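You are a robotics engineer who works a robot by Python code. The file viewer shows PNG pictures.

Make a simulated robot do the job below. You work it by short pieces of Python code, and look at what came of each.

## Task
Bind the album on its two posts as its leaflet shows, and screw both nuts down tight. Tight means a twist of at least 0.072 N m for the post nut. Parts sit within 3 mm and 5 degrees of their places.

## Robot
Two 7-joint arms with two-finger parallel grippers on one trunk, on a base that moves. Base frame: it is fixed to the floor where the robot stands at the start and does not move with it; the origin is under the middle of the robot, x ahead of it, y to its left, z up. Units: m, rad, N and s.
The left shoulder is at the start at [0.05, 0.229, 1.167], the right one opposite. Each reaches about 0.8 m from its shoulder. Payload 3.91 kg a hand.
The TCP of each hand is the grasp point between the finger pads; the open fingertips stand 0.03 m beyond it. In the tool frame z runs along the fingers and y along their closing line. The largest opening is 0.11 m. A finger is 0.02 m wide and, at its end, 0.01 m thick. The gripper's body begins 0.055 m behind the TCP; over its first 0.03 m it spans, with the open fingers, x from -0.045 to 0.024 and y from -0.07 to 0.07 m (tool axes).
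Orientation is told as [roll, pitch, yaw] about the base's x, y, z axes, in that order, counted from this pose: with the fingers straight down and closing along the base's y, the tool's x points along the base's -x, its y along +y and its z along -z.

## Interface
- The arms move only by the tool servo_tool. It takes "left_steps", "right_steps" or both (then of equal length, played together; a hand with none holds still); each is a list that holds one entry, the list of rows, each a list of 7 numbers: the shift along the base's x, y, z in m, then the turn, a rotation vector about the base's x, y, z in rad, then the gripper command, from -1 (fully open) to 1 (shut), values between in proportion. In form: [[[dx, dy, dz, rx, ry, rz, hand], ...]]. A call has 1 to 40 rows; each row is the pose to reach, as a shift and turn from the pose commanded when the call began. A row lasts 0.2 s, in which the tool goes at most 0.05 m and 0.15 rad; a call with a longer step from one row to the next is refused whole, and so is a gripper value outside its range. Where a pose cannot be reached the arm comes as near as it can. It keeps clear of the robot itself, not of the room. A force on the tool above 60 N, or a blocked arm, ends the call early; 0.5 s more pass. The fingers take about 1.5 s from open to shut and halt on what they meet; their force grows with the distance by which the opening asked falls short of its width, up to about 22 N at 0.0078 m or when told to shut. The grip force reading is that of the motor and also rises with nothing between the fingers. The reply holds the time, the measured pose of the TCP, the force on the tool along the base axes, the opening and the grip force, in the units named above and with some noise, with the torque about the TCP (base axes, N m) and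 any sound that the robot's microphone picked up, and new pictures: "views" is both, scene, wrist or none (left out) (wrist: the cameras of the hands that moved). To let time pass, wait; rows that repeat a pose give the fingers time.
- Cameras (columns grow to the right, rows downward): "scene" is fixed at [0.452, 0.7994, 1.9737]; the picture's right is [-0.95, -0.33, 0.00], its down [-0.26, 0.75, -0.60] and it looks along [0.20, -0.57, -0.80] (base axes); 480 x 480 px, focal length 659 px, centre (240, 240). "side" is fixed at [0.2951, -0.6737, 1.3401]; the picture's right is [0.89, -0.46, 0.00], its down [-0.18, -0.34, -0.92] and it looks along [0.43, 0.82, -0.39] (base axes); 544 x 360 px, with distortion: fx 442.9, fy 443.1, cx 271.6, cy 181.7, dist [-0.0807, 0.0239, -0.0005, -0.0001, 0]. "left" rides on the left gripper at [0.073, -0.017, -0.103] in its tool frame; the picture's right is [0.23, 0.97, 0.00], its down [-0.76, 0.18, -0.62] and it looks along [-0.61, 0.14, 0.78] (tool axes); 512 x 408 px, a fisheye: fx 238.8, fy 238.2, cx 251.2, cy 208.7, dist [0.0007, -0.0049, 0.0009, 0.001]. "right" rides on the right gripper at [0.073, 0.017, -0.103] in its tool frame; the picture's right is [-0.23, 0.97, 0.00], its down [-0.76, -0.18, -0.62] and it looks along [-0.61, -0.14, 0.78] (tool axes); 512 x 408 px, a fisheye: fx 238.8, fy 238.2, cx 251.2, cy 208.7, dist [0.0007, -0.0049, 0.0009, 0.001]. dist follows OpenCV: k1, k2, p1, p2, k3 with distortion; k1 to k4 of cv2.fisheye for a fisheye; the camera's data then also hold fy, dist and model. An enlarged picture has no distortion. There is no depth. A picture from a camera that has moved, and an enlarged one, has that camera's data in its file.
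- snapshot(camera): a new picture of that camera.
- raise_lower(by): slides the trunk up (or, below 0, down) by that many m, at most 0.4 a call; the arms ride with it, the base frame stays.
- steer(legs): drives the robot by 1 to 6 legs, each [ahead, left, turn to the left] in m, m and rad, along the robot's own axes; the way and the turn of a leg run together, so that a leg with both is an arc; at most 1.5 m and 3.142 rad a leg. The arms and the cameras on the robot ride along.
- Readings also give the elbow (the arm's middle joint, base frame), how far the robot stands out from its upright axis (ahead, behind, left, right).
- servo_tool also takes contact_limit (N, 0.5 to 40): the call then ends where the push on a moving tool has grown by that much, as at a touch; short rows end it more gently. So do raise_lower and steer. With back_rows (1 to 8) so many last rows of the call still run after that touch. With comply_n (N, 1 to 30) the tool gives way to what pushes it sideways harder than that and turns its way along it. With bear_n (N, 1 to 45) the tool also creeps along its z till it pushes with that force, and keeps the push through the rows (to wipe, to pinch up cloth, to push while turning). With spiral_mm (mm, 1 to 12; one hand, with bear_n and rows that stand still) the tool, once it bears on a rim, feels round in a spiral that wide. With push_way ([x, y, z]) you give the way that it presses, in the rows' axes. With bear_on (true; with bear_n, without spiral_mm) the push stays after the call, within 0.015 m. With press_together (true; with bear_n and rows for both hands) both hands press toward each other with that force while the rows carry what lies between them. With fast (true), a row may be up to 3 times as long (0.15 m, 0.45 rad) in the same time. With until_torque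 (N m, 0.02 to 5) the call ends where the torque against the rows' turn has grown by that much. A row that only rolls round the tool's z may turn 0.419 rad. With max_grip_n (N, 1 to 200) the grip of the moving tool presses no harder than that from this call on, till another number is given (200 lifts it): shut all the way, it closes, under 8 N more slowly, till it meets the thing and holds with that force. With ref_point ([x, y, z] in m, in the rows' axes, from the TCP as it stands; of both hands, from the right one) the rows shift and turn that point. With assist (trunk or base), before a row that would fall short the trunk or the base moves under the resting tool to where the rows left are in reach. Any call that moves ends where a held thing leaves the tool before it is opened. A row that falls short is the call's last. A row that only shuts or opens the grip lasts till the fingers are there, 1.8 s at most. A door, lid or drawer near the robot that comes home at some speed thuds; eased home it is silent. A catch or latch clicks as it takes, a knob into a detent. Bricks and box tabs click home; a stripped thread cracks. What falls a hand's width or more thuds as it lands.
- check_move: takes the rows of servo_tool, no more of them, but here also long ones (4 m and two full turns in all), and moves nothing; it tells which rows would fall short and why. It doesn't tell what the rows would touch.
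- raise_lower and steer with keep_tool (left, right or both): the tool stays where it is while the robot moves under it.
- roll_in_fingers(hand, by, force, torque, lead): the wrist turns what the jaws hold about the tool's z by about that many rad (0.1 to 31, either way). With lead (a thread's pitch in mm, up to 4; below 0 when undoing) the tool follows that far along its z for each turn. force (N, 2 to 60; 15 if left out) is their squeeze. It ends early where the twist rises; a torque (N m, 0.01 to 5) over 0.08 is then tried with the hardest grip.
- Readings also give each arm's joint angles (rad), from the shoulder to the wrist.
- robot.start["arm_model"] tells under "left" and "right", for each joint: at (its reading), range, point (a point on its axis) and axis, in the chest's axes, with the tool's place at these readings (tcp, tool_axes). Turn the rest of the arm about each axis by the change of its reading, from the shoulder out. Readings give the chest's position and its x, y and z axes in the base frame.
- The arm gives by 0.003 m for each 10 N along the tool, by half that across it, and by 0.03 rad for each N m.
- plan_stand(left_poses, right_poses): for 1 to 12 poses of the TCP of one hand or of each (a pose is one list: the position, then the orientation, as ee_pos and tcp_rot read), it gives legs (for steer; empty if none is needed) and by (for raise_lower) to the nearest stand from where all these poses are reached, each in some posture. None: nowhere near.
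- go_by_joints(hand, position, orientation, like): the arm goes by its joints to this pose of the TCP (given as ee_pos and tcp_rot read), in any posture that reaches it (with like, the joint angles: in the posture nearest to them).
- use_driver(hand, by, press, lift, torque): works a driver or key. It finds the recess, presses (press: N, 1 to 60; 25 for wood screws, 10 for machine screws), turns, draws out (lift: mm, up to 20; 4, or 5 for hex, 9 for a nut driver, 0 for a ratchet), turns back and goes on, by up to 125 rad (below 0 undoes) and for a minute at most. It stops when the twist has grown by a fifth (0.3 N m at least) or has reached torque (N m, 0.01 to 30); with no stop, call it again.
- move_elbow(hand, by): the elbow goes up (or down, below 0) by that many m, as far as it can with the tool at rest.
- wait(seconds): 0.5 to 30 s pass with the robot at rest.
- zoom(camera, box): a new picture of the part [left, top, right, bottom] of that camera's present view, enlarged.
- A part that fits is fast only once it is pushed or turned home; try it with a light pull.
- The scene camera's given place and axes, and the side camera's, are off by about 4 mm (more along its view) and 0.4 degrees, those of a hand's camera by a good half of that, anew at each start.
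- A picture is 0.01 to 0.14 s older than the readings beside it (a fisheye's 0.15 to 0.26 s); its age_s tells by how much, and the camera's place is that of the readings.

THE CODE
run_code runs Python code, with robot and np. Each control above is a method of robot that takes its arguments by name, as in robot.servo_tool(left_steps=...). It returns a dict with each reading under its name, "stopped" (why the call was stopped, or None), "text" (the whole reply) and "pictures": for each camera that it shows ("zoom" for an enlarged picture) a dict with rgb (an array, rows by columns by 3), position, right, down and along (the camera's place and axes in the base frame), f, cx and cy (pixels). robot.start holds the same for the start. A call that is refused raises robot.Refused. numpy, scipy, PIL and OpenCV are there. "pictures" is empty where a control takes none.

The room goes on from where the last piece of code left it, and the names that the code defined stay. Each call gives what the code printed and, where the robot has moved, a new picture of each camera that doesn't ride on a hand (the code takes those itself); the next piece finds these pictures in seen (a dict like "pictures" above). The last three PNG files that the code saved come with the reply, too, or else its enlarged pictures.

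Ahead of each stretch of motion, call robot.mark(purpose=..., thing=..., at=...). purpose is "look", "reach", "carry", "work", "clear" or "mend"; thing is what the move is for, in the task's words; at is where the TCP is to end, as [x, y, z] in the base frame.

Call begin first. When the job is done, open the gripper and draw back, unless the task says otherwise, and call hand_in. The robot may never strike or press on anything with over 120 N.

Request:
begin()

```text
The code runs in /workdir/runs/start0.
time: 0.0
left_ee_pos: [0.3696, 0.1899, 1.1168]
left_tcp_rot: [-0.001, 0.001, 0.0]
left_ft_force: [0.9, -0.1, -0.1]
left_wrist_torque: [-0.01, 0.0, 0.01]
left_grip_width: 0.1101
left_grip_force: 0.1
left_joint angles: [1.876, 0.885, -1.447, 2.047, 1.915, -1.794, 1.215]
left_elbow: [0.2502, 0.4576, 1.236]
right_ee_pos: [0.3393, -0.095, 1.0333]
right_tcp_rot: [0.0, 0.0, -0.001]
right_ft_force: [0.3, 0.7, 0.5]
right_wrist_torque: [-0.03, 0.01, 0.0]
right_grip_width: 0.11
right_grip_force: 0.1
right_joint angles: [1.279, 0.52, -1.063, 2.159, -1.592, 2.007, -1.573]
right_elbow: [0.3187, -0.3684, 1.0963]
trunk travel left (down, up): [-0.387, 0.116]
robot x, y, heading: [0.0003, -0.0029, -0.004]
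stands out: [0.416, 0.295, 0.518, 0.436]
chest position: [-0.0002, -0.0004, 1.1673]
chest axes: [[1.0, 0.0, 0.0], [0.0, 1.0, 0.0], [0.0, 0.0, 1.0]]
at 0 s; pictures: scene, side
```

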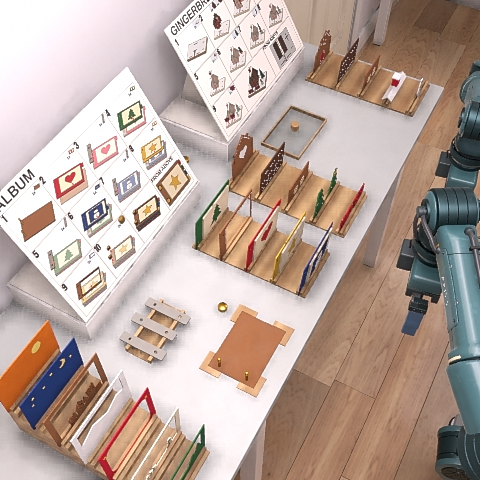

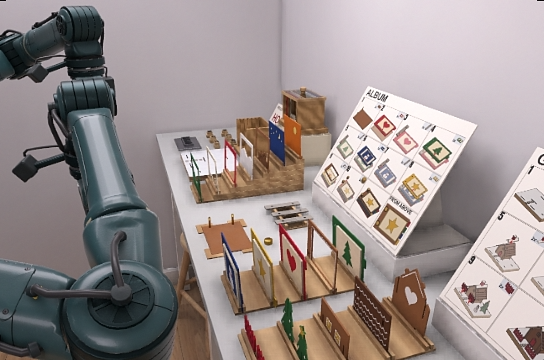

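```python
from PIL import Image
import numpy as np
print(robot.start.keys())
def sv(p,name):
    Image.fromarray(p['rgb']).save(name)
def zm(cam,box,name):
    r=robot.zoom(camera=cam,box=box)
    p=r['pictures']['zoom']; sv(p,name); return p
a=zm('scene',[0,60,210,330],'a.png')
b=zm('side',[305,80,485,260],'b.png')
print({k:v for k,v in a.items() if k!='rgb'}, a['rgb'].shape)
print(robot.start['arm_model'])
```

```text
dict_keys(['stopped', 'text', 'time', 'left_ee_pos', 'left_tcp_rot', 'left_ft_force', 'left_wrist_torque', 'left_grip_width', 'left_grip_force', 'left_joint angles', 'left_elbow', 'right_ee_pos', 'right_tcp_rot', 'right_ft_force', 'right_wrist_torque', 'right_grip_width', 'right_grip_force', 'right_joint angles', 'right_elbow', 'trunk travel left (down, up)', 'robot x, y, heading', 'stands out', 'chest position', 'chest axes', 'pictures', 'arm_model'])
{'position': array([0.452 , 0.7994, 1.9737]), 'right': array([-0.9456, -0.3254,  0.    ]), 'down': array([-0.2596,  0.7542, -0.6032]), 'along': array([ 0.1963, -0.5703, -0.7976]), 'f': 1172.3, 'cx': 426.7, 'cy': 320.0, 'age_s': 0.075} (480, 480, 3)
{'left': {'at': [1.87571, 0.88471, -1.4474, 2.04692, 1.9148, -1.79507, 1.21405], 'range': [[-1.15192, 2.96706], [-0.40143, 2.56563], [-2.56563, 2.56563], [0.03491, 2.51327], [-2.86234, 2.86234], [-2.00713, 2.00713], [-3.00197, 3.00197]], 'point': [[0.05, 0.1646, 0.0], [0.05, 0.229, 0.0], [0.1062, 0.301, 0.0177], [0.2512, 0.4563, 0.0659], [0.3011, 0.3766, 0.0938], [0.3707, 0.1903, 0.1391], [0.3707, 0.1903, 0.0841]], 'axis': [[0.0, -1.0, 0.0], [-0.3002, 0.0, 0.9539], [-0.6043, -0.7737, -0.1902], [0.3887, -0.0779, -0.918], [-0.3412, 0.9134, -0.222], [-0.9368, -0.3499, 0.0004], [0.0005, -0.0002, 1.0]], 'slides': [False, False, False, False, False, False, False], 'tcp':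 [0.3706, 0.1903, -0.0509], 'tool_axes': [[-1.0, -0.0007, 0.0005], [-0.0007, 1.0, 0.0002], [-0.0005, 0.0002, -1.0]]}, 'right': {'at': [1.27915, 0.51941, -1.06273, 2.1588, -1.59104, 2.00678, -1.57184], 'range': [[-1.15192, 2.96706], [-0.40143, 2.56563], [-2.56563, 2.56563], [0.03491, 2.51327], [-2.86234, 2.86234], [-2.00713, 2.00713], [-3.00197, 3.00197]], 'point': [[0.05, -0.1646, 0.0], [0.05, -0.229, 0.0], [0.1273, -0.2752, -0.0232], [0.3189, -0.3677, -0.0706], [0.3389, -0.2805, -0.0304], [0.3391, -0.0956, 0.0558], [0.3391, -0.0956, 0.0008]], 'axis': [[0.0, -1.0, 0.0], [-0.2876, 0.0, -0.9578], [0.8315, -0.4963, -0.2497], [0.02, -0.4223, 0.9062], [0.0008, 0.9064, 0.4224], [-1.0, 0.0009, 0.0001], [-0.0001, 0.0001, -1.0]], 'slides': [False, False, False, False, False, False, False], 'tcp': [0.3391, -0.0956, -0.1342], 'tool_axes': [[-1.0, -0.0002, 0.0001], [-0.0002, 1.0, 0.0001], [-0.0001, 0.0001, -1.0]]}}
at 0 s; pictures: a.png, b.png
```

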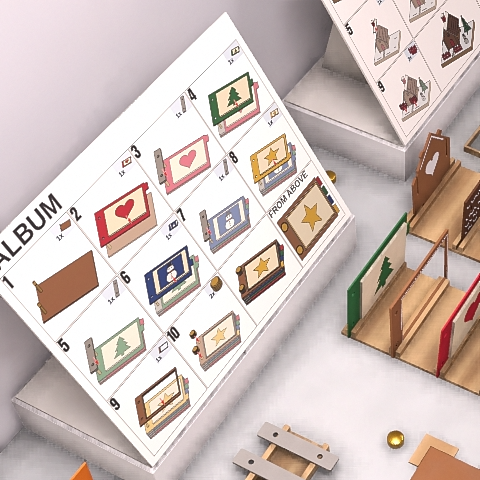

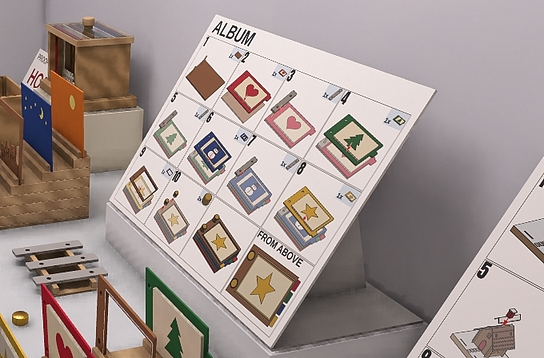

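```python
import cv2
def mosaic(cam,box,n,name=None,scale=6):
    # tile zooms, reproject to one virtual pinhole camera
    l,t,r,b=box
    W,H={'scene':(480,480),'side':(544,360),'left':(512,408),'right':(512,408)}[cam]
    tw,th=W/scale,H/scale
    ps=[]
    for x in np.linspace(l,r-tw,int(np.ceil((r-l)/tw*1.1))):
        for y in np.linspace(t,b-th,int(np.ceil((b-t)/th*1.1))):
            ps.append(robot.zoom(camera=cam,box=[float(x),float(y),float(x+tw),float(y+th)])['pictures']['zoom'])
    return ps
def ray(p,u,v):
    if 'dist' in p and p.get('dist') is not None:
        K=np.array([[p['f'],0,p['cx']],[0,p.get('fy',p['f']),p['cy']],[0,0,1.]])
        pt=np.array([[[u,v]]],float)
        if 'fish' in str(p.get('model')):
            x,y=cv2.fisheye.undistortPoints(pt,K,np.array(p['dist'],float)[:4])[0,0]
        else:
            x,y=cv2.undistortPoints(pt,K,np.array(p['dist'],float))[0,0]
    else:
        x=(u-p['cx'])/p['f'];y=(v-p['cy'])/p.get('fy',p['f'])
    d=x*np.array(p['right'])+y*np.array(p['down'])+np.array(p['along'])
    return np.array(p['position']),d/np.linalg.norm(d)
def onz(p,u,v,z):
    o,d=ray(p,u,v); return o+d*(z-o[2])/d[2]
def proj(p,X):
    X=np.atleast_2d(np.array(X,float))-np.array(p['position'])
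    c=np.stack([X@np.array(p['right']),X@np.array(p['down']),X@np.array(p['along'])],-1)
    x=c[:,0]/c[:,2];y=c[:,1]/c[:,2]
    if 'dist' in p and p.get('dist') is not None:
        k=p['dist']
        if 'fish' in str(p.get('model')):
            r=np.hypot(c[:,0],c[:,1]);th=np.arctan2(r,c[:,2]);td=th*(1+k[0]*th**2+k[1]*th**4+k[2]*th**6+k[3]*th**8)
            x=c[:,0]/np.maximum(r,1e-12)*td;y=c[:,1]/np.maximum(r,1e-12)*td
        else:
            r2=x*x+y*y;s=1+k[0]*r2+k[1]*r2*r2+k[4]*r2**3
            x,y=x*s+2*k[2]*x*y+k[3]*(r2+2*x*x),y*s+k[2]*(r2+2*y*y)+2*k[3]*x*y
    return np.stack([p['cx']+p['f']*x,p['cy']+p.get('fy',p['f'])*y],-1)
def tri(*rs):
    A=np.zeros((3,3));b=np.zeros(3)
    for o,d in rs:
        M=np.eye(3)-np.outer(d,d);A+=M;b+=M@o
    X=np.linalg.solve(A,b)
    return X,[float(np.linalg.norm(np.cross(X-o,d))) for o,d in rs]
def plane_img(ps,O,U,V,w,h,res):
    nu,nv=int(w/res),int(h/res)
    uu,vv=np.meshgrid(np.arange(nu)*res,np.arange(nv)*res)
    X=np.array(O)+uu.reshape(-1,1)*np.array(U)+vv.reshape(-1,1)*np.array(V)
    acc=np.zeros((nv,nu,3));ww=np.zeros((nv,nu))
    for p in ps:
        q=proj(p,X).reshape(nv,nu,2).astype(np.float32)
        H,W=p['rgb'].shape[:2]
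        m=np.clip(np.minimum(np.minimum(q[...,0],W-1-q[...,0]),np.minimum(q[...,1],H-1-q[...,1])),0,20)
        im=cv2.remap(p['rgb'],q[...,0]-0.5,q[...,1]-0.5,cv2.INTER_CUBIC)
        acc+=im*m[...,None];ww+=m
    return np.clip(acc/np.maximum(ww,1e-6)[...,None],0,255).astype(np.uint8)
TR,e=tri(ray(a,225,13),ray(b,437,90));print(TR,e)
BR,e=tri(ray(a,354,211),ray(b,272,347));print(BR,e)
BL,e=tri(ray(a,153,467),ray(b,109,200));print(BL,e)
ps=mosaic('scene',[0,60,210,330],0)
U=(BR-BL);w=np.linalg.norm(U);U/=w
V=(BR-TR);h=np.linalg.norm(V);V/=h
im=plane_img(ps,BL+TR-BR,U,V,w,h,0.0003)
Image.fromarray(im).save('a.png')
ps2=mosaic('side',[305,80,485,260],0)
im=plane_img(ps2,BL+TR-BR,U,V,w,h,0.0003)
Image.fromarray(im).save('b.png')
print(im.shape)
print({k:v for k,v in ps2[0].items() if k!='rgb'})
```

```text
[ 1.01736735 -0.14452478  1.12225824] [0.0029196905885310797, 0.0029196905885312723]
[ 0.8659679  -0.12395078  0.86759089] [0.002383458289023389, 0.002383458289023457]
[0.93810361 0.2922717  0.86228015] [0.0031846331008202927, 0.003184633100820016]
(989, 1408, 3)
{'position': array([ 0.2951, -0.6737,  1.3401]), 'right': array([ 0.8861, -0.4635,  0.    ]), 'down': array([-0.179 , -0.3422, -0.9224]), 'along': array([ 0.4276,  0.8173, -0.3862]), 'f': 2607.5, 'cx': -195.5, 'cy': 604.1, 'age_s': 0.081}
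at 0 s; pictures: a.png, b.png
```

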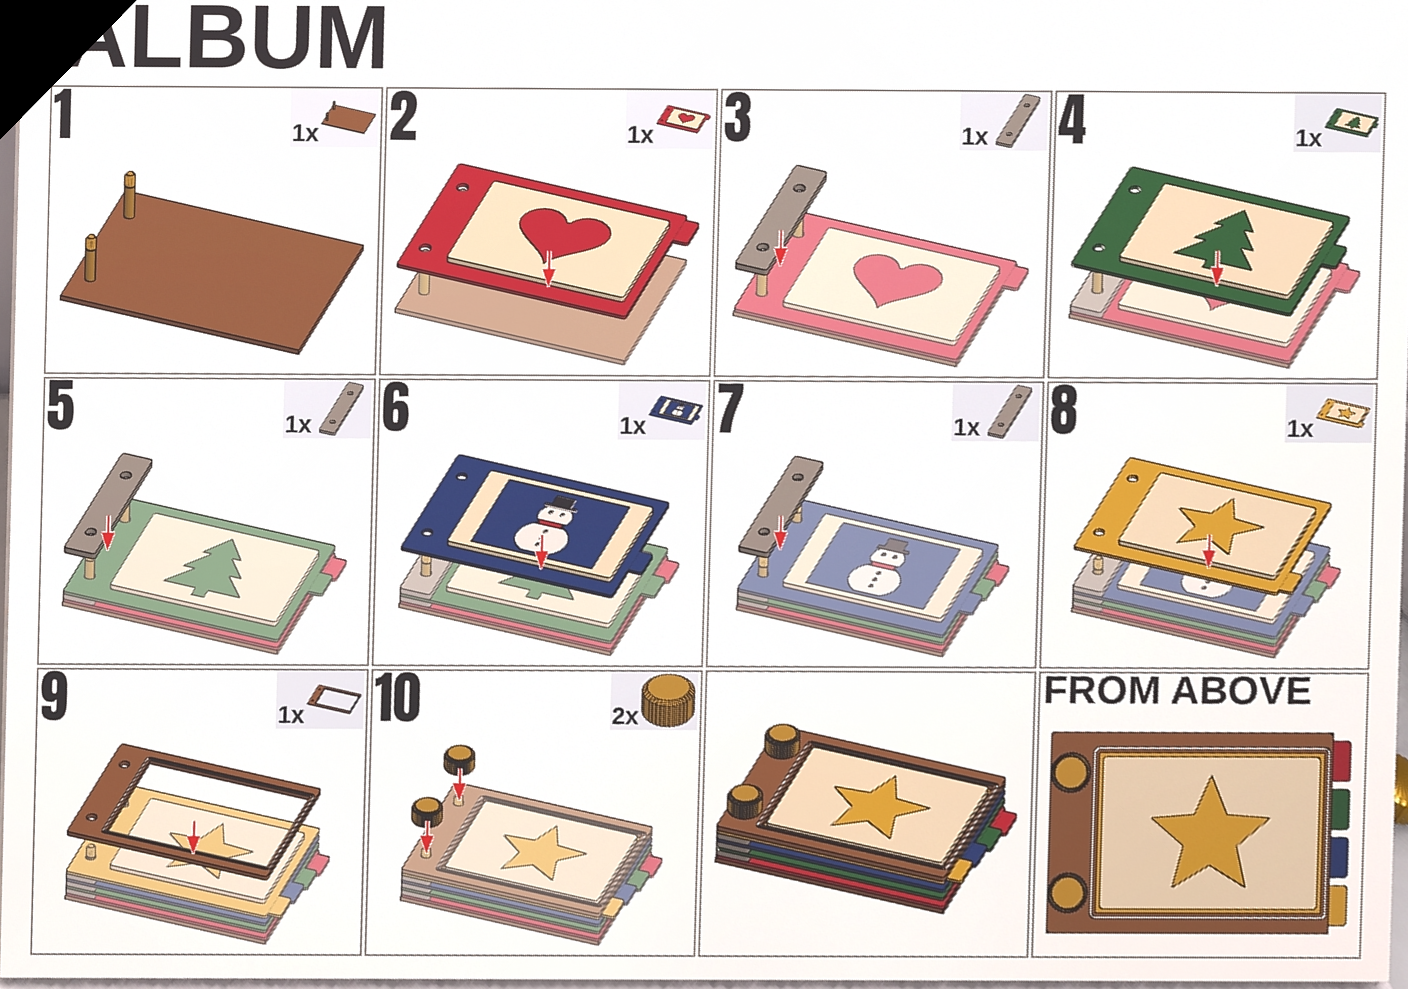

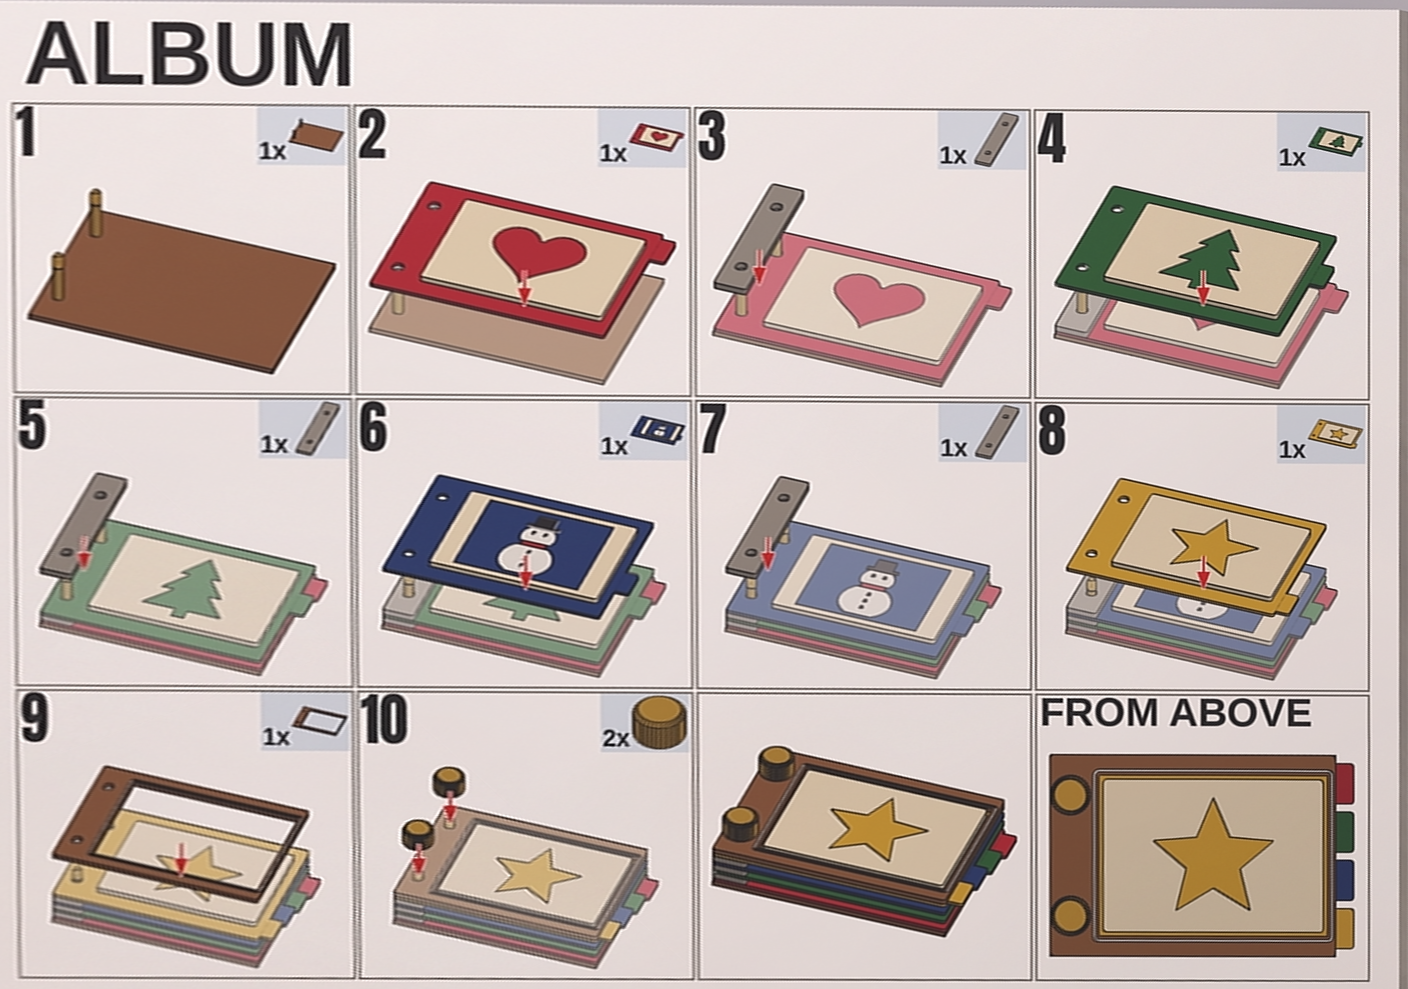

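```python
def big(cam,box,scale=6):
    ps=mosaic(cam,box,0,scale=scale)
    f=float(np.mean([p['f'] for p in ps]))
    xs=[];ys=[]
    for p in ps:
        H,W=p['rgb'].shape[:2]
        xs+=[-p['cx']/p['f'],(W-p['cx'])/p['f']];ys+=[-p['cy']/p['f'],(H-p['cy'])/p['f']]
    W=int((max(xs)-min(xs))*f);H=int((max(ys)-min(ys))*f)
    cx=-min(xs)*f;cy=-min(ys)*f
    uu,vv=np.meshgrid(np.arange(W)+.5,np.arange(H)+.5)
    acc=np.zeros((H,W,3));ww=np.zeros((H,W))
    for p in ps:
        qx=((uu-cx)/f*p['f']+p['cx']-.5).astype(np.float32);qy=((vv-cy)/f*p['f']+p['cy']-.5).astype(np.float32)
        h,w=p['rgb'].shape[:2]
        m=np.clip(np.minimum(np.minimum(qx,w-1-qx),np.minimum(qy,h-1-qy)),0,20)
        acc+=cv2.remap(p['rgb'],qx,qy,cv2.INTER_CUBIC)*m[...,None];ww+=m
    q=dict(ps[0]);q.update(rgb=np.clip(acc/np.maximum(ww,1e-6)[...,None],0,255).astype(np.uint8),f=f,cx=cx,cy=cy)
    return q
S0=big('scene',[110,140,350,410]);sv(S0,'a.png')
D0=big('side',[185,190,385,330]);sv(D0,'b.png')
print(S0['rgb'].shape,D0['rgb'].shape)
```

```text
(1620, 1440, 3) (836, 1202, 3)
at 0 s; pictures: a.png, b.png
```

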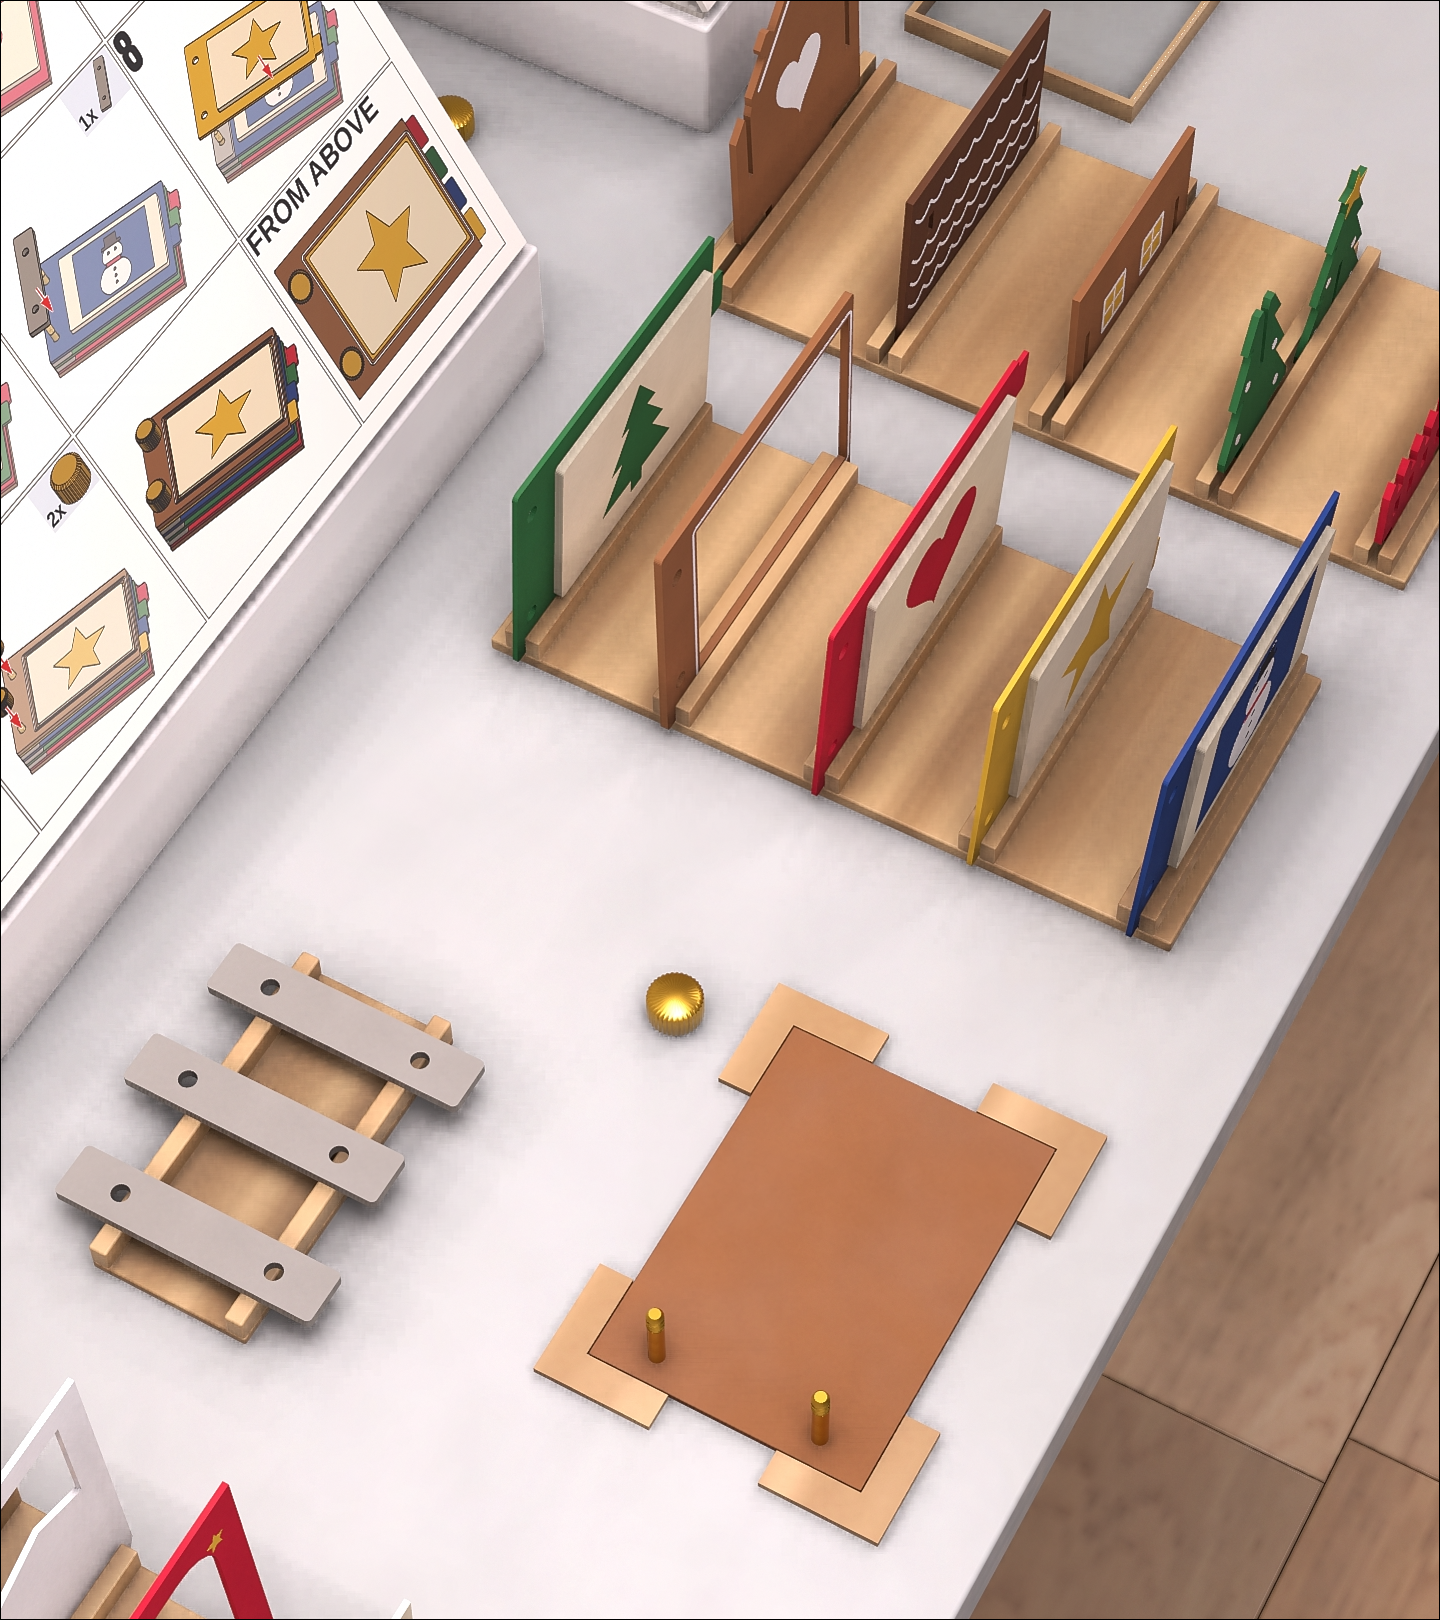

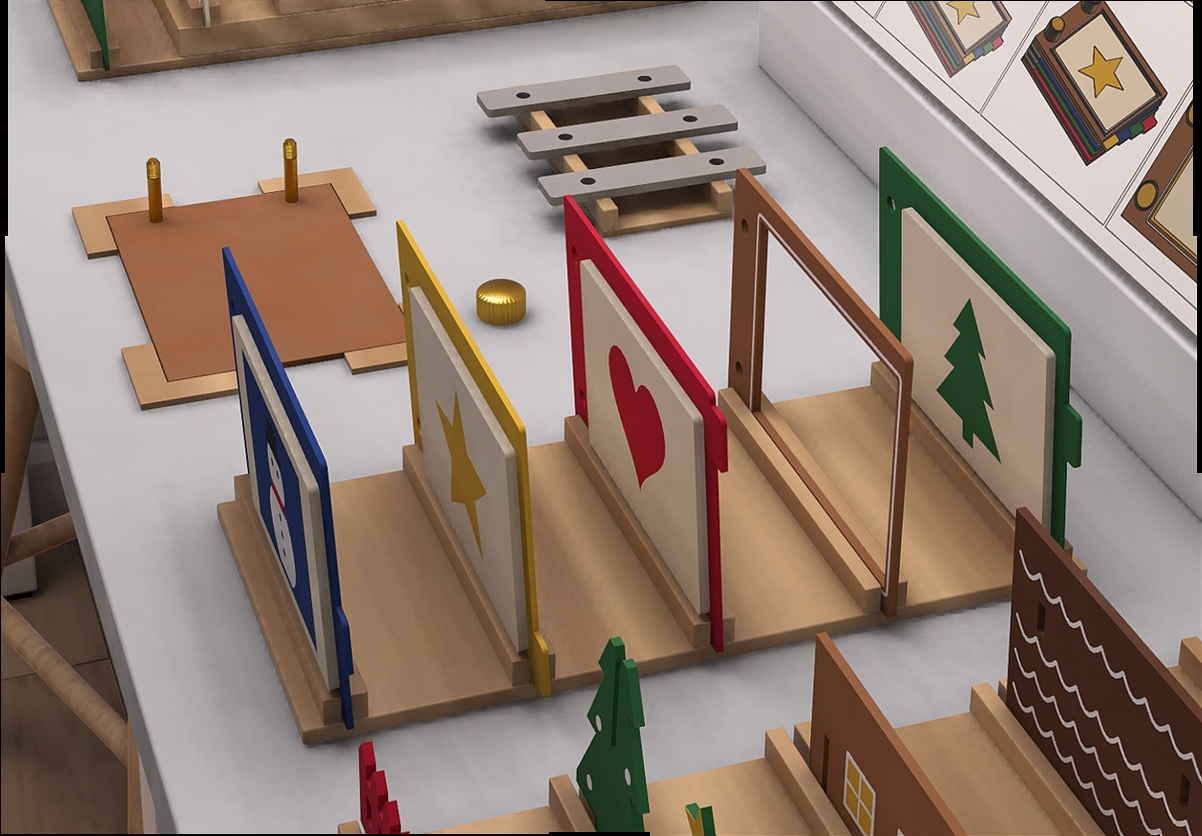

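```python
pairs={
'postA_top':((821,1396),(153,160)),
'postB_top':((655,1313),(290,140)),
'base_c1':((861,1490),(107,216)),
'base_c2':((588,1353),(331,183)),
'base_c4':((1056,1150),(168,381)),
'jig1':((878,1542),(72,208)),
'jig2':((534,1369),(351,168)),
'jig4':((1106,1137),(141,405)),
'nut1':((675,996),(501,290)),
'sp1a':((420,1060),(587,181)),'sp1b':((270,987),(716,161)),
'sp2a':((339,1154),(565,137)),'sp2b':((188,1078),(689,118)),
'sp3a':((274,1271),(523,95)),'sp3b':((120,1192),(644,78)),
'green_h':((518,499),(884,149)),'green_t':((711,238),(1066,331)),
'cover_h':((659,561),(742,171)),'cover_t':((849,294),(908,359)),
'red_h':((832,634),(568,197)),'red_t':((1025,352),(713,392)),
'yel_h':((996,711),(400,222)),'yel_t':((1173,427),(522,431)),
'blue_h':((1166,781),(226,248)),'blue_t':((1336,492),(324,470)),
'rack1':((1171,944),(218,505)),'rack2':((1320,680),(304,737)),
}
for k,(s,d) in pairs.items():
    X,e=tri(ray(S0,*s),ray(D0,*d));print(k,X.round(4),round(e[0]*2,4))
L0=robot.snapshot(camera='left')['pictures']['left'];R0=robot.snapshot(camera='right')['pictures']['right']
Image.fromarray(np.hstack([L0['rgb'],R0['rgb']])).save('a.png')
D1=big('side',[370,200,544,320]);sv(D1,'b.png')
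print({k:v for k,v in L0.items() if k!='rgb'})
print({k:v for k,v in R0.items() if k!='rgb'})
```

```text
postA_top [0.617  0.2749 0.8299] 0.0043
postB_top [0.6761 0.2651 0.8301] 0.0045
base_c1 [0.5991 0.2881 0.801 ] 0.0038
base_c2 [0.6976 0.2719 0.8008] 0.0046
base_c4 [0.5755 0.1507 0.8013] 0.0038
jig1 [0.5884 0.3029 0.8005] 0.0041
jig2 [0.7122 0.2826 0.7999] 0.0049
jig4 [0.5609 0.1402 0.8008] 0.0041
nut1 [0.7148 0.1407 0.8095] 0.0048
sp1a [0.7855 0.1964 0.816 ] 0.0058
sp1b [0.8447 0.1866 0.8161] 0.006
sp2a [0.7975 0.2382 0.8156] 0.0058
sp2b [0.8563 0.2285 0.8161] 0.0063
sp3a [0.8007 0.2849 0.8156] 0.0057
sp3b [0.8599 0.275  0.8156] 0.0064
green_h [0.8132 0.0234 0.903 ] 0.0046
green_t [ 0.7902 -0.1115  0.9041] 0.0054
cover_h [0.7577 0.0329 0.903 ] 0.0048
cover_t [ 0.7344 -0.1023  0.9043] 0.0046
red_h [0.6917 0.0434 0.9036] 0.0049
red_t [ 0.6665 -0.0946  0.9074] 0.0035
yel_h [0.6308 0.055  0.903 ] 0.0036
yel_t [ 0.6077 -0.0814  0.9036] 0.0043
blue_h [0.5697 0.0643 0.9038] 0.0036
blue_t [ 0.5466 -0.0722  0.9032] 0.0041
rack1 [0.5608 0.0613 0.8042] 0.0034
rack2 [ 0.5395 -0.066   0.8037] 0.0042
{'position': array([0.298 , 0.1736, 1.2184]), 'right': array([-0.2273,  0.9738,  0.0013]), 'down': array([0.7618, 0.177 , 0.6233]), 'along': array([ 0.6067,  0.1427, -0.782 ]), 'f': 238.8, 'cx': 251.2, 'cy': 208.7, 'fy': 238.2, 'dist': array([ 0.0007, -0.0049,  0.0009,  0.001 ]), 'model': 'fisheye', 'age_s': 0.195}
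{'position': array([ 0.2656, -0.0788,  1.1361]), 'right': array([ 2.262e-01,  9.741e-01, -4.000e-04]), 'down': array([ 0.7627, -0.1769,  0.622 ]), 'along': array([ 0.6058, -0.141 , -0.783 ]), 'f': 238.8, 'cx': 251.2, 'cy': 208.7, 'fy': 238.2, 'dist': array([ 0.0007, -0.0049,  0.0009,  0.001 ]), 'model': 'fisheye', 'age_s': 0.172}
at 0 s; pictures: a.png, b.png
```

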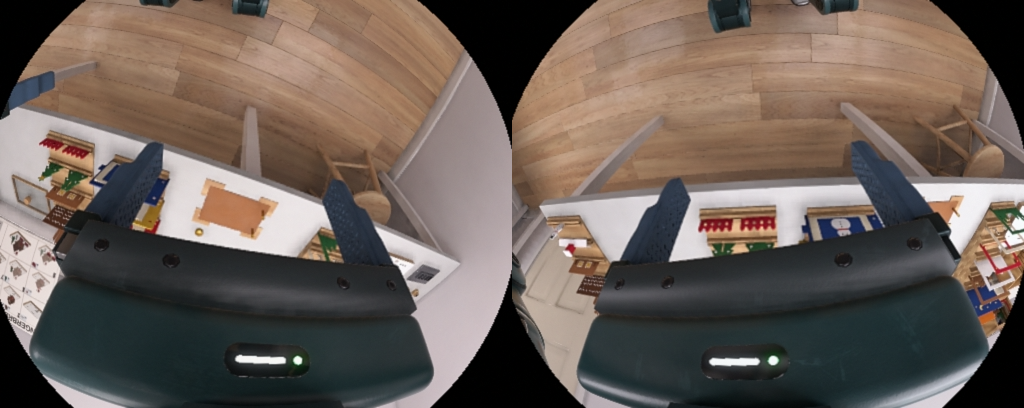

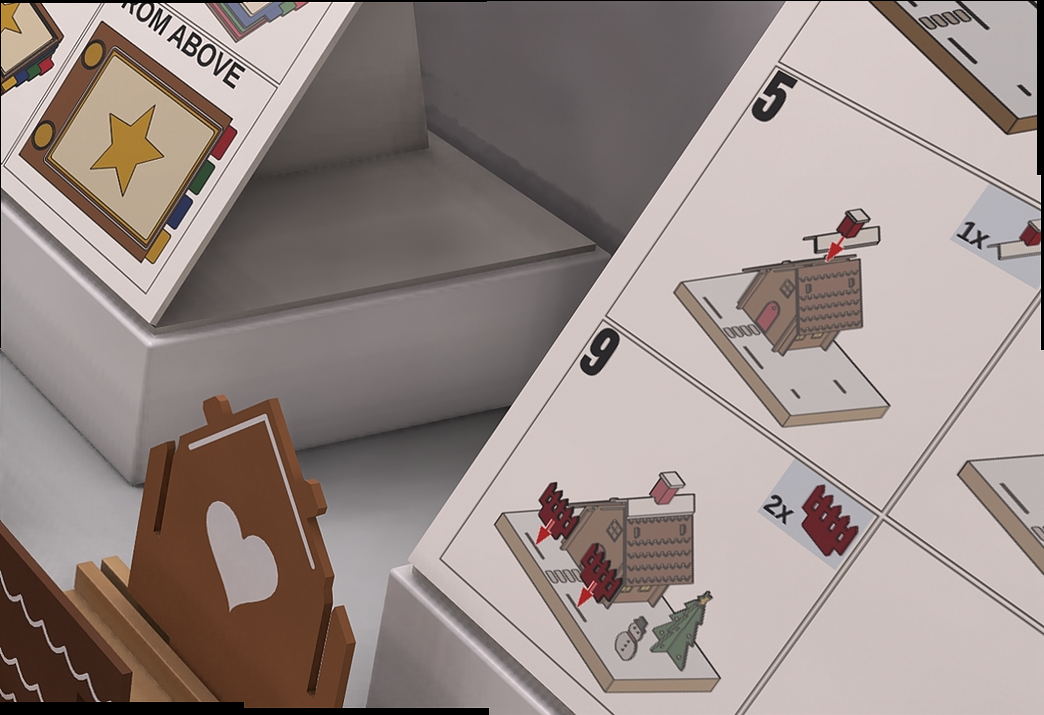

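```python
th=np.radians(-9.5)
Uu=np.array([np.cos(th),np.sin(th),0]);Vv=np.array([-np.sin(th),np.cos(th),0]);Zz=np.array([0,0,1.])
RT=np.stack([Uu,Vv,Zz],1)
def T(X): return np.array(X)@RT
def Wd(x): return RT@np.array(x,float)
SF=big('scene',[0,0,480,480],scale=3)
def topmap(ps,z,u0,u1,v0,v1,res,name,step=0.1):
    im=plane_img(ps,Wd([u1,v1,z]),-Vv,-Uu,v1-v0,u1-u0,res).copy()
    for u in np.arange(np.ceil(u0/step)*step,u1,step):
        y=int(round((u1-u)/res));cv2.line(im,(0,y),(im.shape[1],y),(0,200,255),1);cv2.putText(im,'%.2f'%u,(2,y-2),0,0.45,(255,0,0),1)
    for v in np.arange(np.ceil(v0/step)*step,v1,step):
        x=int(round((v1-v)/res));cv2.line(im,(x,0),(x,im.shape[0]),(0,200,255),1);cv2.putText(im,'%.2f'%v,(x+2,12),0,0.45,(255,0,0),1)
    Image.fromarray(im).save(name)
topmap([SF],0.8,0.4,1.2,-0.5,0.8,0.001,'a.png')
topmap([L0],0.0,-0.2,1.0,-0.7,0.8,0.0015,'b.png')
sv(SF,'c.png')
print('nut2',onz(S0,452,113,0.81),T(onz(S0,452,113,0.81)))
for k,(s,d) in pairs.items():
    X,e=tri(ray(S0,*s),ray(D0,*d));print(k,T(X).round(4))
```

```text
nut2 [ 0.94532424 -0.22402851  0.81      ] [ 0.96933505 -0.06493259  0.81      ]
postA_top [0.5632 0.373  0.8299]
postB_top [0.6231 0.373  0.8301]
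base_c1 [0.5433 0.383  0.801 ]
base_c2 [0.6431 0.3833 0.8008]
base_c4 [0.5427 0.2436 0.8013]
jig1 [0.5304 0.3958 0.8005]
jig2 [0.6557 0.3962 0.7999]
jig4 [0.5301 0.2309 0.8008]
nut1 [0.6818 0.2568 0.8095]
sp1a [0.7424 0.3233 0.816 ]
sp1b [0.8023 0.3235 0.8161]
sp2a [0.7472 0.3666 0.8156]
sp2b [0.8069 0.3667 0.8161]
sp3a [0.7428 0.4131 0.8156]
sp3b [0.8027 0.4132 0.8156]
green_h [0.7982 0.1573 0.903 ]
green_t [0.7977 0.0205 0.9041]
cover_h [0.7419 0.1575 0.903 ]
cover_t [0.7412 0.0203 0.9043]
red_h [0.6751 0.157  0.9036]
red_t [0.6729 0.0167 0.9074]
yel_h [0.6131 0.1584 0.903 ]
yel_t [0.6128 0.02   0.9036]
blue_h [0.5513 0.1574 0.9038]
blue_t [0.551  0.019  0.9032]
rack1 [0.543  0.153  0.8042]
rack2 [0.543  0.024  0.8037]
at 0 s; pictures: a.png, b.png, c.png
```

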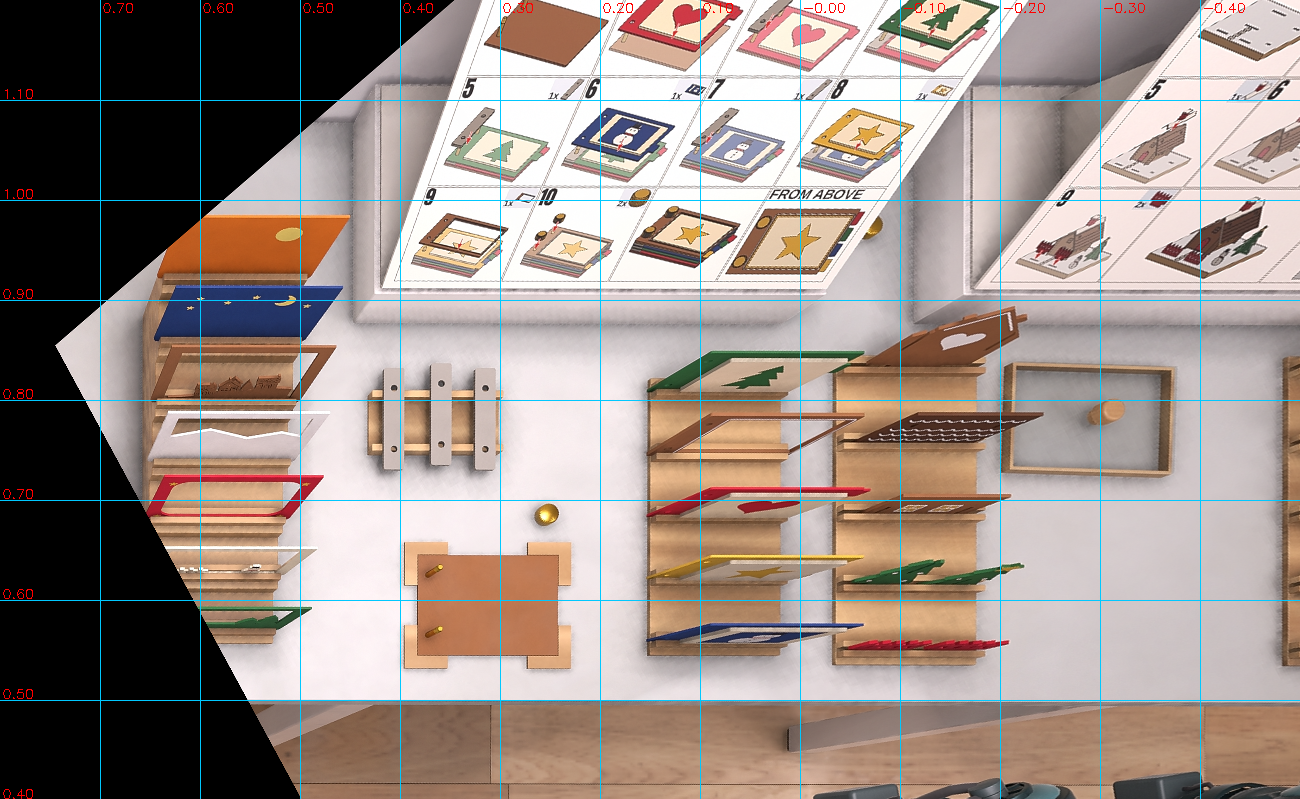

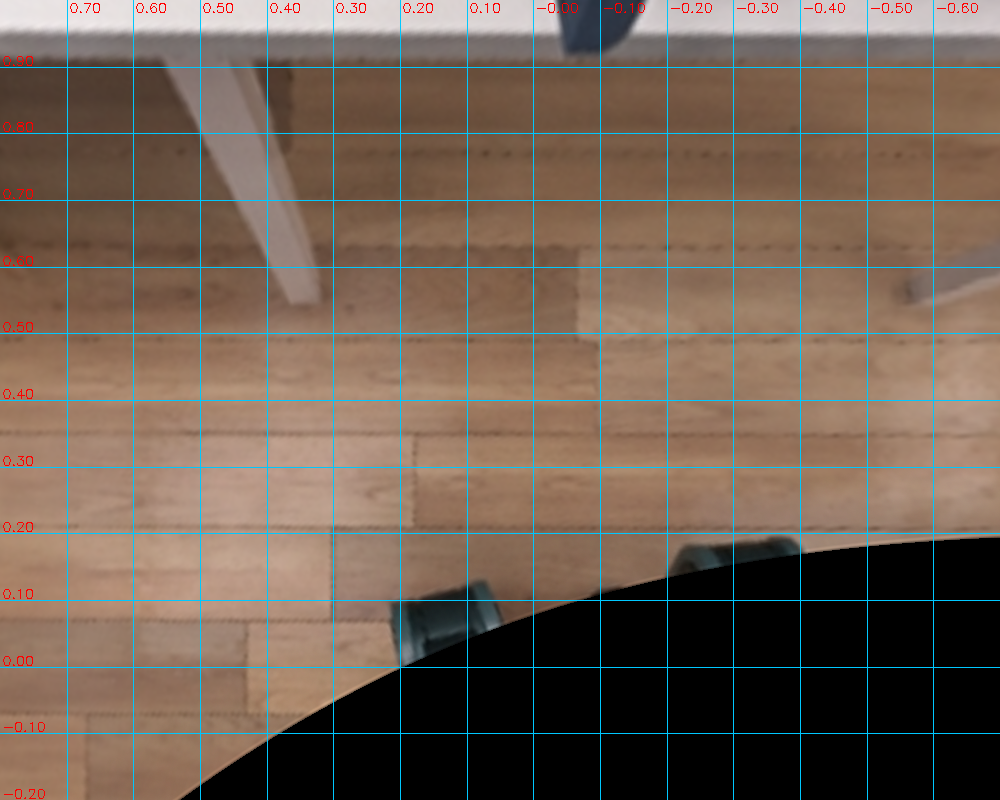

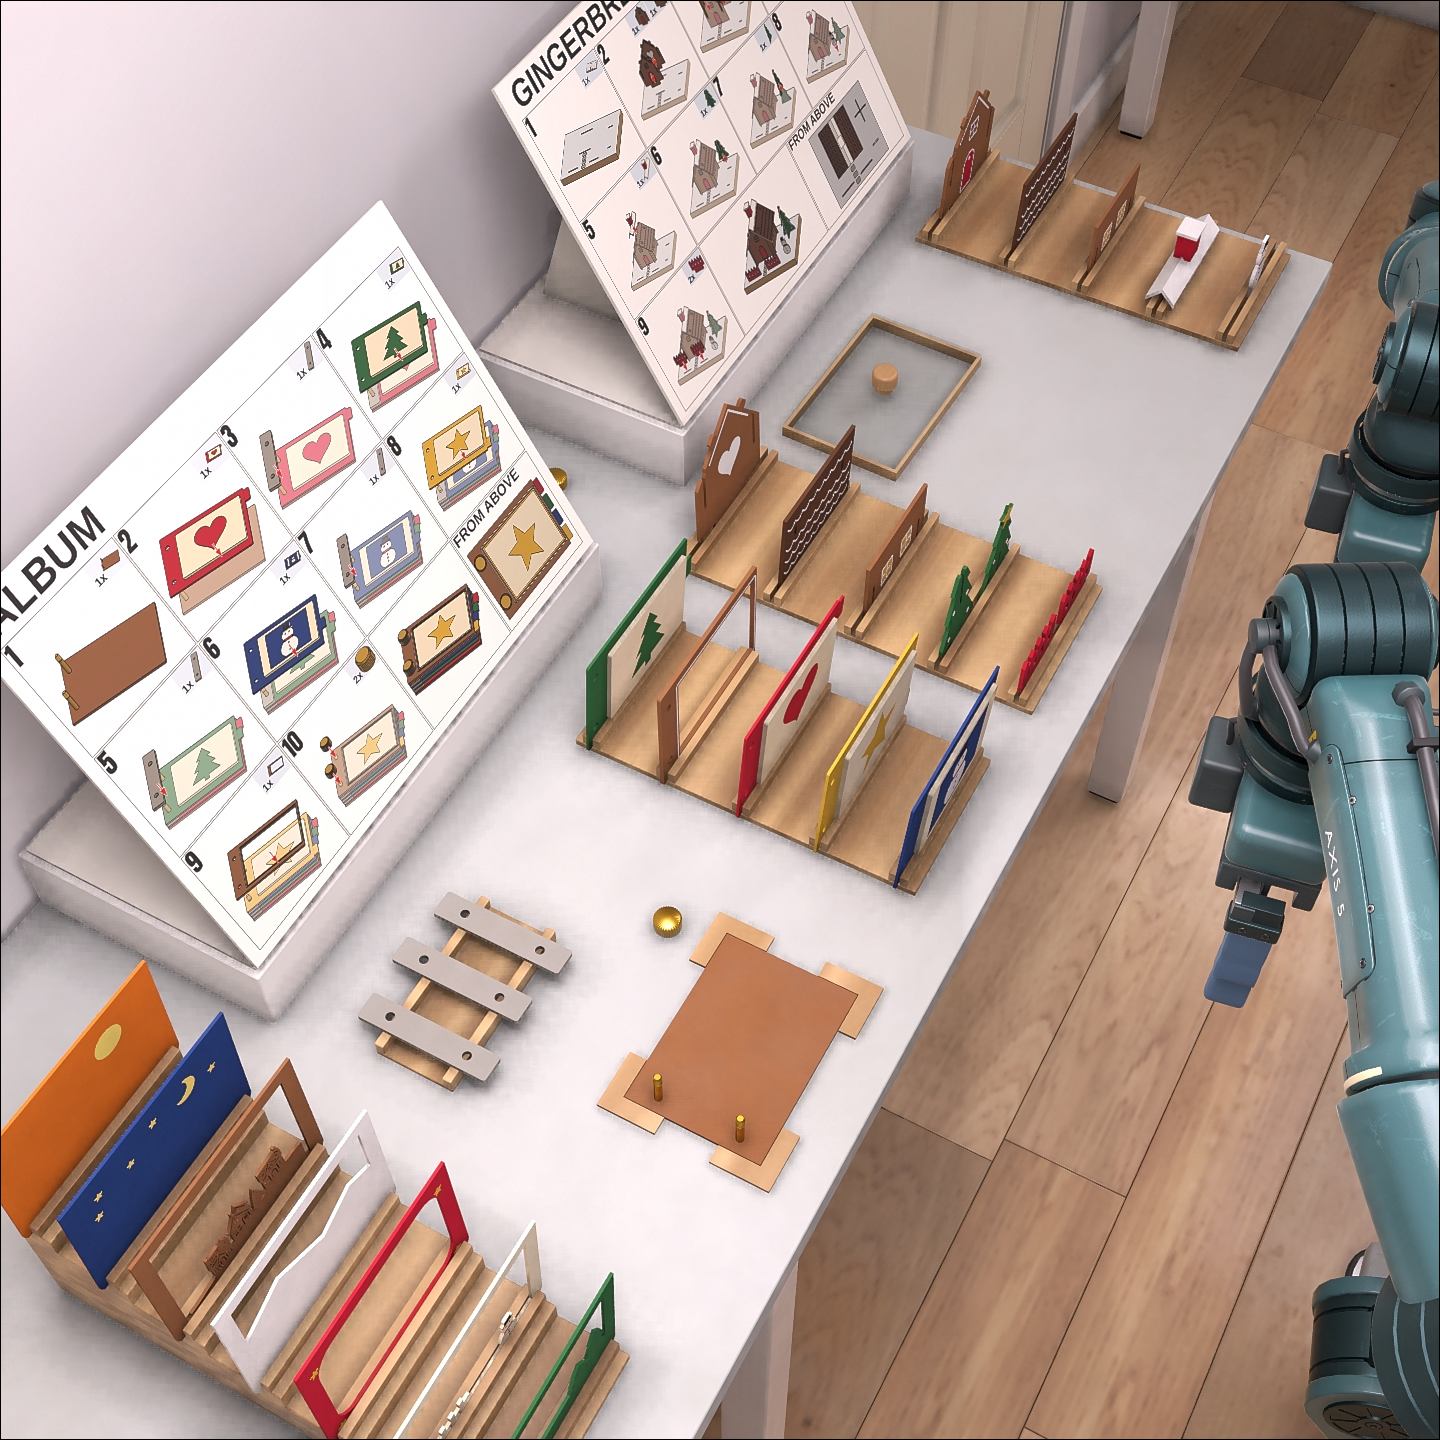

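```python
from scipy.spatial.transform import Rotation as Ro, Slerp
from scipy.optimize import least_squares, minimize
AM=robot.start['arm_model']
R00=np.diag([-1.,1,-1])
def Rtool(rpy): return Ro.from_euler('xyz',rpy).as_matrix()@R00
def rpy_of(R): return Ro.from_matrix(R@R00).as_euler('xyz')
def rv(v): return Ro.from_rotvec(np.array(v,float)).as_matrix()
def lg(R): return Ro.from_matrix(R).as_rotvec()
def rod(a,t):
    K=np.array([[0,-a[2],a[1]],[a[2],0,-a[0]],[-a[1],a[0],0]]);return np.eye(3)+np.sin(t)*K+(1-np.cos(t))*K@K
_AM={h:dict(at=np.array(AM[h]['at']),pt=np.array(AM[h]['point']),ax=np.array(AM[h]['axis'])/np.linalg.norm(AM[h]['axis'],axis=1)[:,None],tcp=np.array(AM[h]['tcp']),R=np.array(AM[h]['tool_axes']).T,rg=np.array(AM[h]['range'])) for h in AM}
def fk(h,q):
    m=_AM[h];R=np.eye(3);t=np.zeros(3);P=[];A=[]
    for i in range(7):
        P.append(R@m['pt'][i]+t);A.append(R@m['ax'][i])
        Ri=rod(m['ax'][i],q[i]-m['at'][i]);ti=m['pt'][i]-Ri@m['pt'][i]
        t=R@ti+t;R=R@Ri
    return R@m['tcp']+t,R@m['R'],np.array(P),np.array(A)
for h in AM:
    p,R,P,A=fk(h,np.zeros(7));print(h,p.round(3),R.round(2),P.round(3),A.round(2),sep='\n')
r=robot.check_move(right_steps=[[[0.1,0,0,0,0,-1.5,0]]]);print(r)
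D2=big('side',[0,0,200,360],scale=3);sv(D2,'a.png')
D3=big('side',[150,80,340,210]);sv(D3,'b.png')
S1=big('scene',[380,60,480,350]);sv(S1,'c.png')
```

```text
left
[ 0.05   0.229 -0.8  ]
[[-1.  0. -0.]
 [ 0.  1.  0.]
 [ 0.  0. -1.]]
[[ 0.05   0.165  0.   ]
 [ 0.05   0.229  0.   ]
 [ 0.05   0.229 -0.093]
 [ 0.07   0.229 -0.31 ]
 [ 0.05   0.229 -0.406]
 [ 0.05   0.229 -0.61 ]
 [ 0.05   0.229 -0.665]]
[[ 0. -1.  0.]
 [ 1.  0. -0.]
 [-0.  0.  1.]
 [-0. -1.  0.]
 [ 0. -0.  1.]
 [-0. -1. -0.]
 [ 0. -0.  1.]]
right
[ 0.05  -0.229 -0.8  ]
[[-1. -0. -0.]
 [-0.  1.  0.]
 [ 0.  0. -1.]]
[[ 0.05  -0.165  0.   ]
 [ 0.05  -0.229  0.   ]
 [ 0.05  -0.229 -0.093]
 [ 0.07  -0.229 -0.31 ]
 [ 0.05  -0.229 -0.406]
 [ 0.05  -0.229 -0.61 ]
 [ 0.05  -0.229 -0.665]]
[[ 0. -1.  0.]
 [-1.  0.  0.]
 [-0.  0. -1.]
 [ 0. -1. -0.]
 [-0.  0. -1.]
 [ 0. -1. -0.]
 [-0.  0. -1.]]
{'stopped': None, 'text': 'every row is in reach', 'every row is in reach': '', 'pictures': {}}
at 0 s; pictures: scene, side, a.png, b.png, c.png
```

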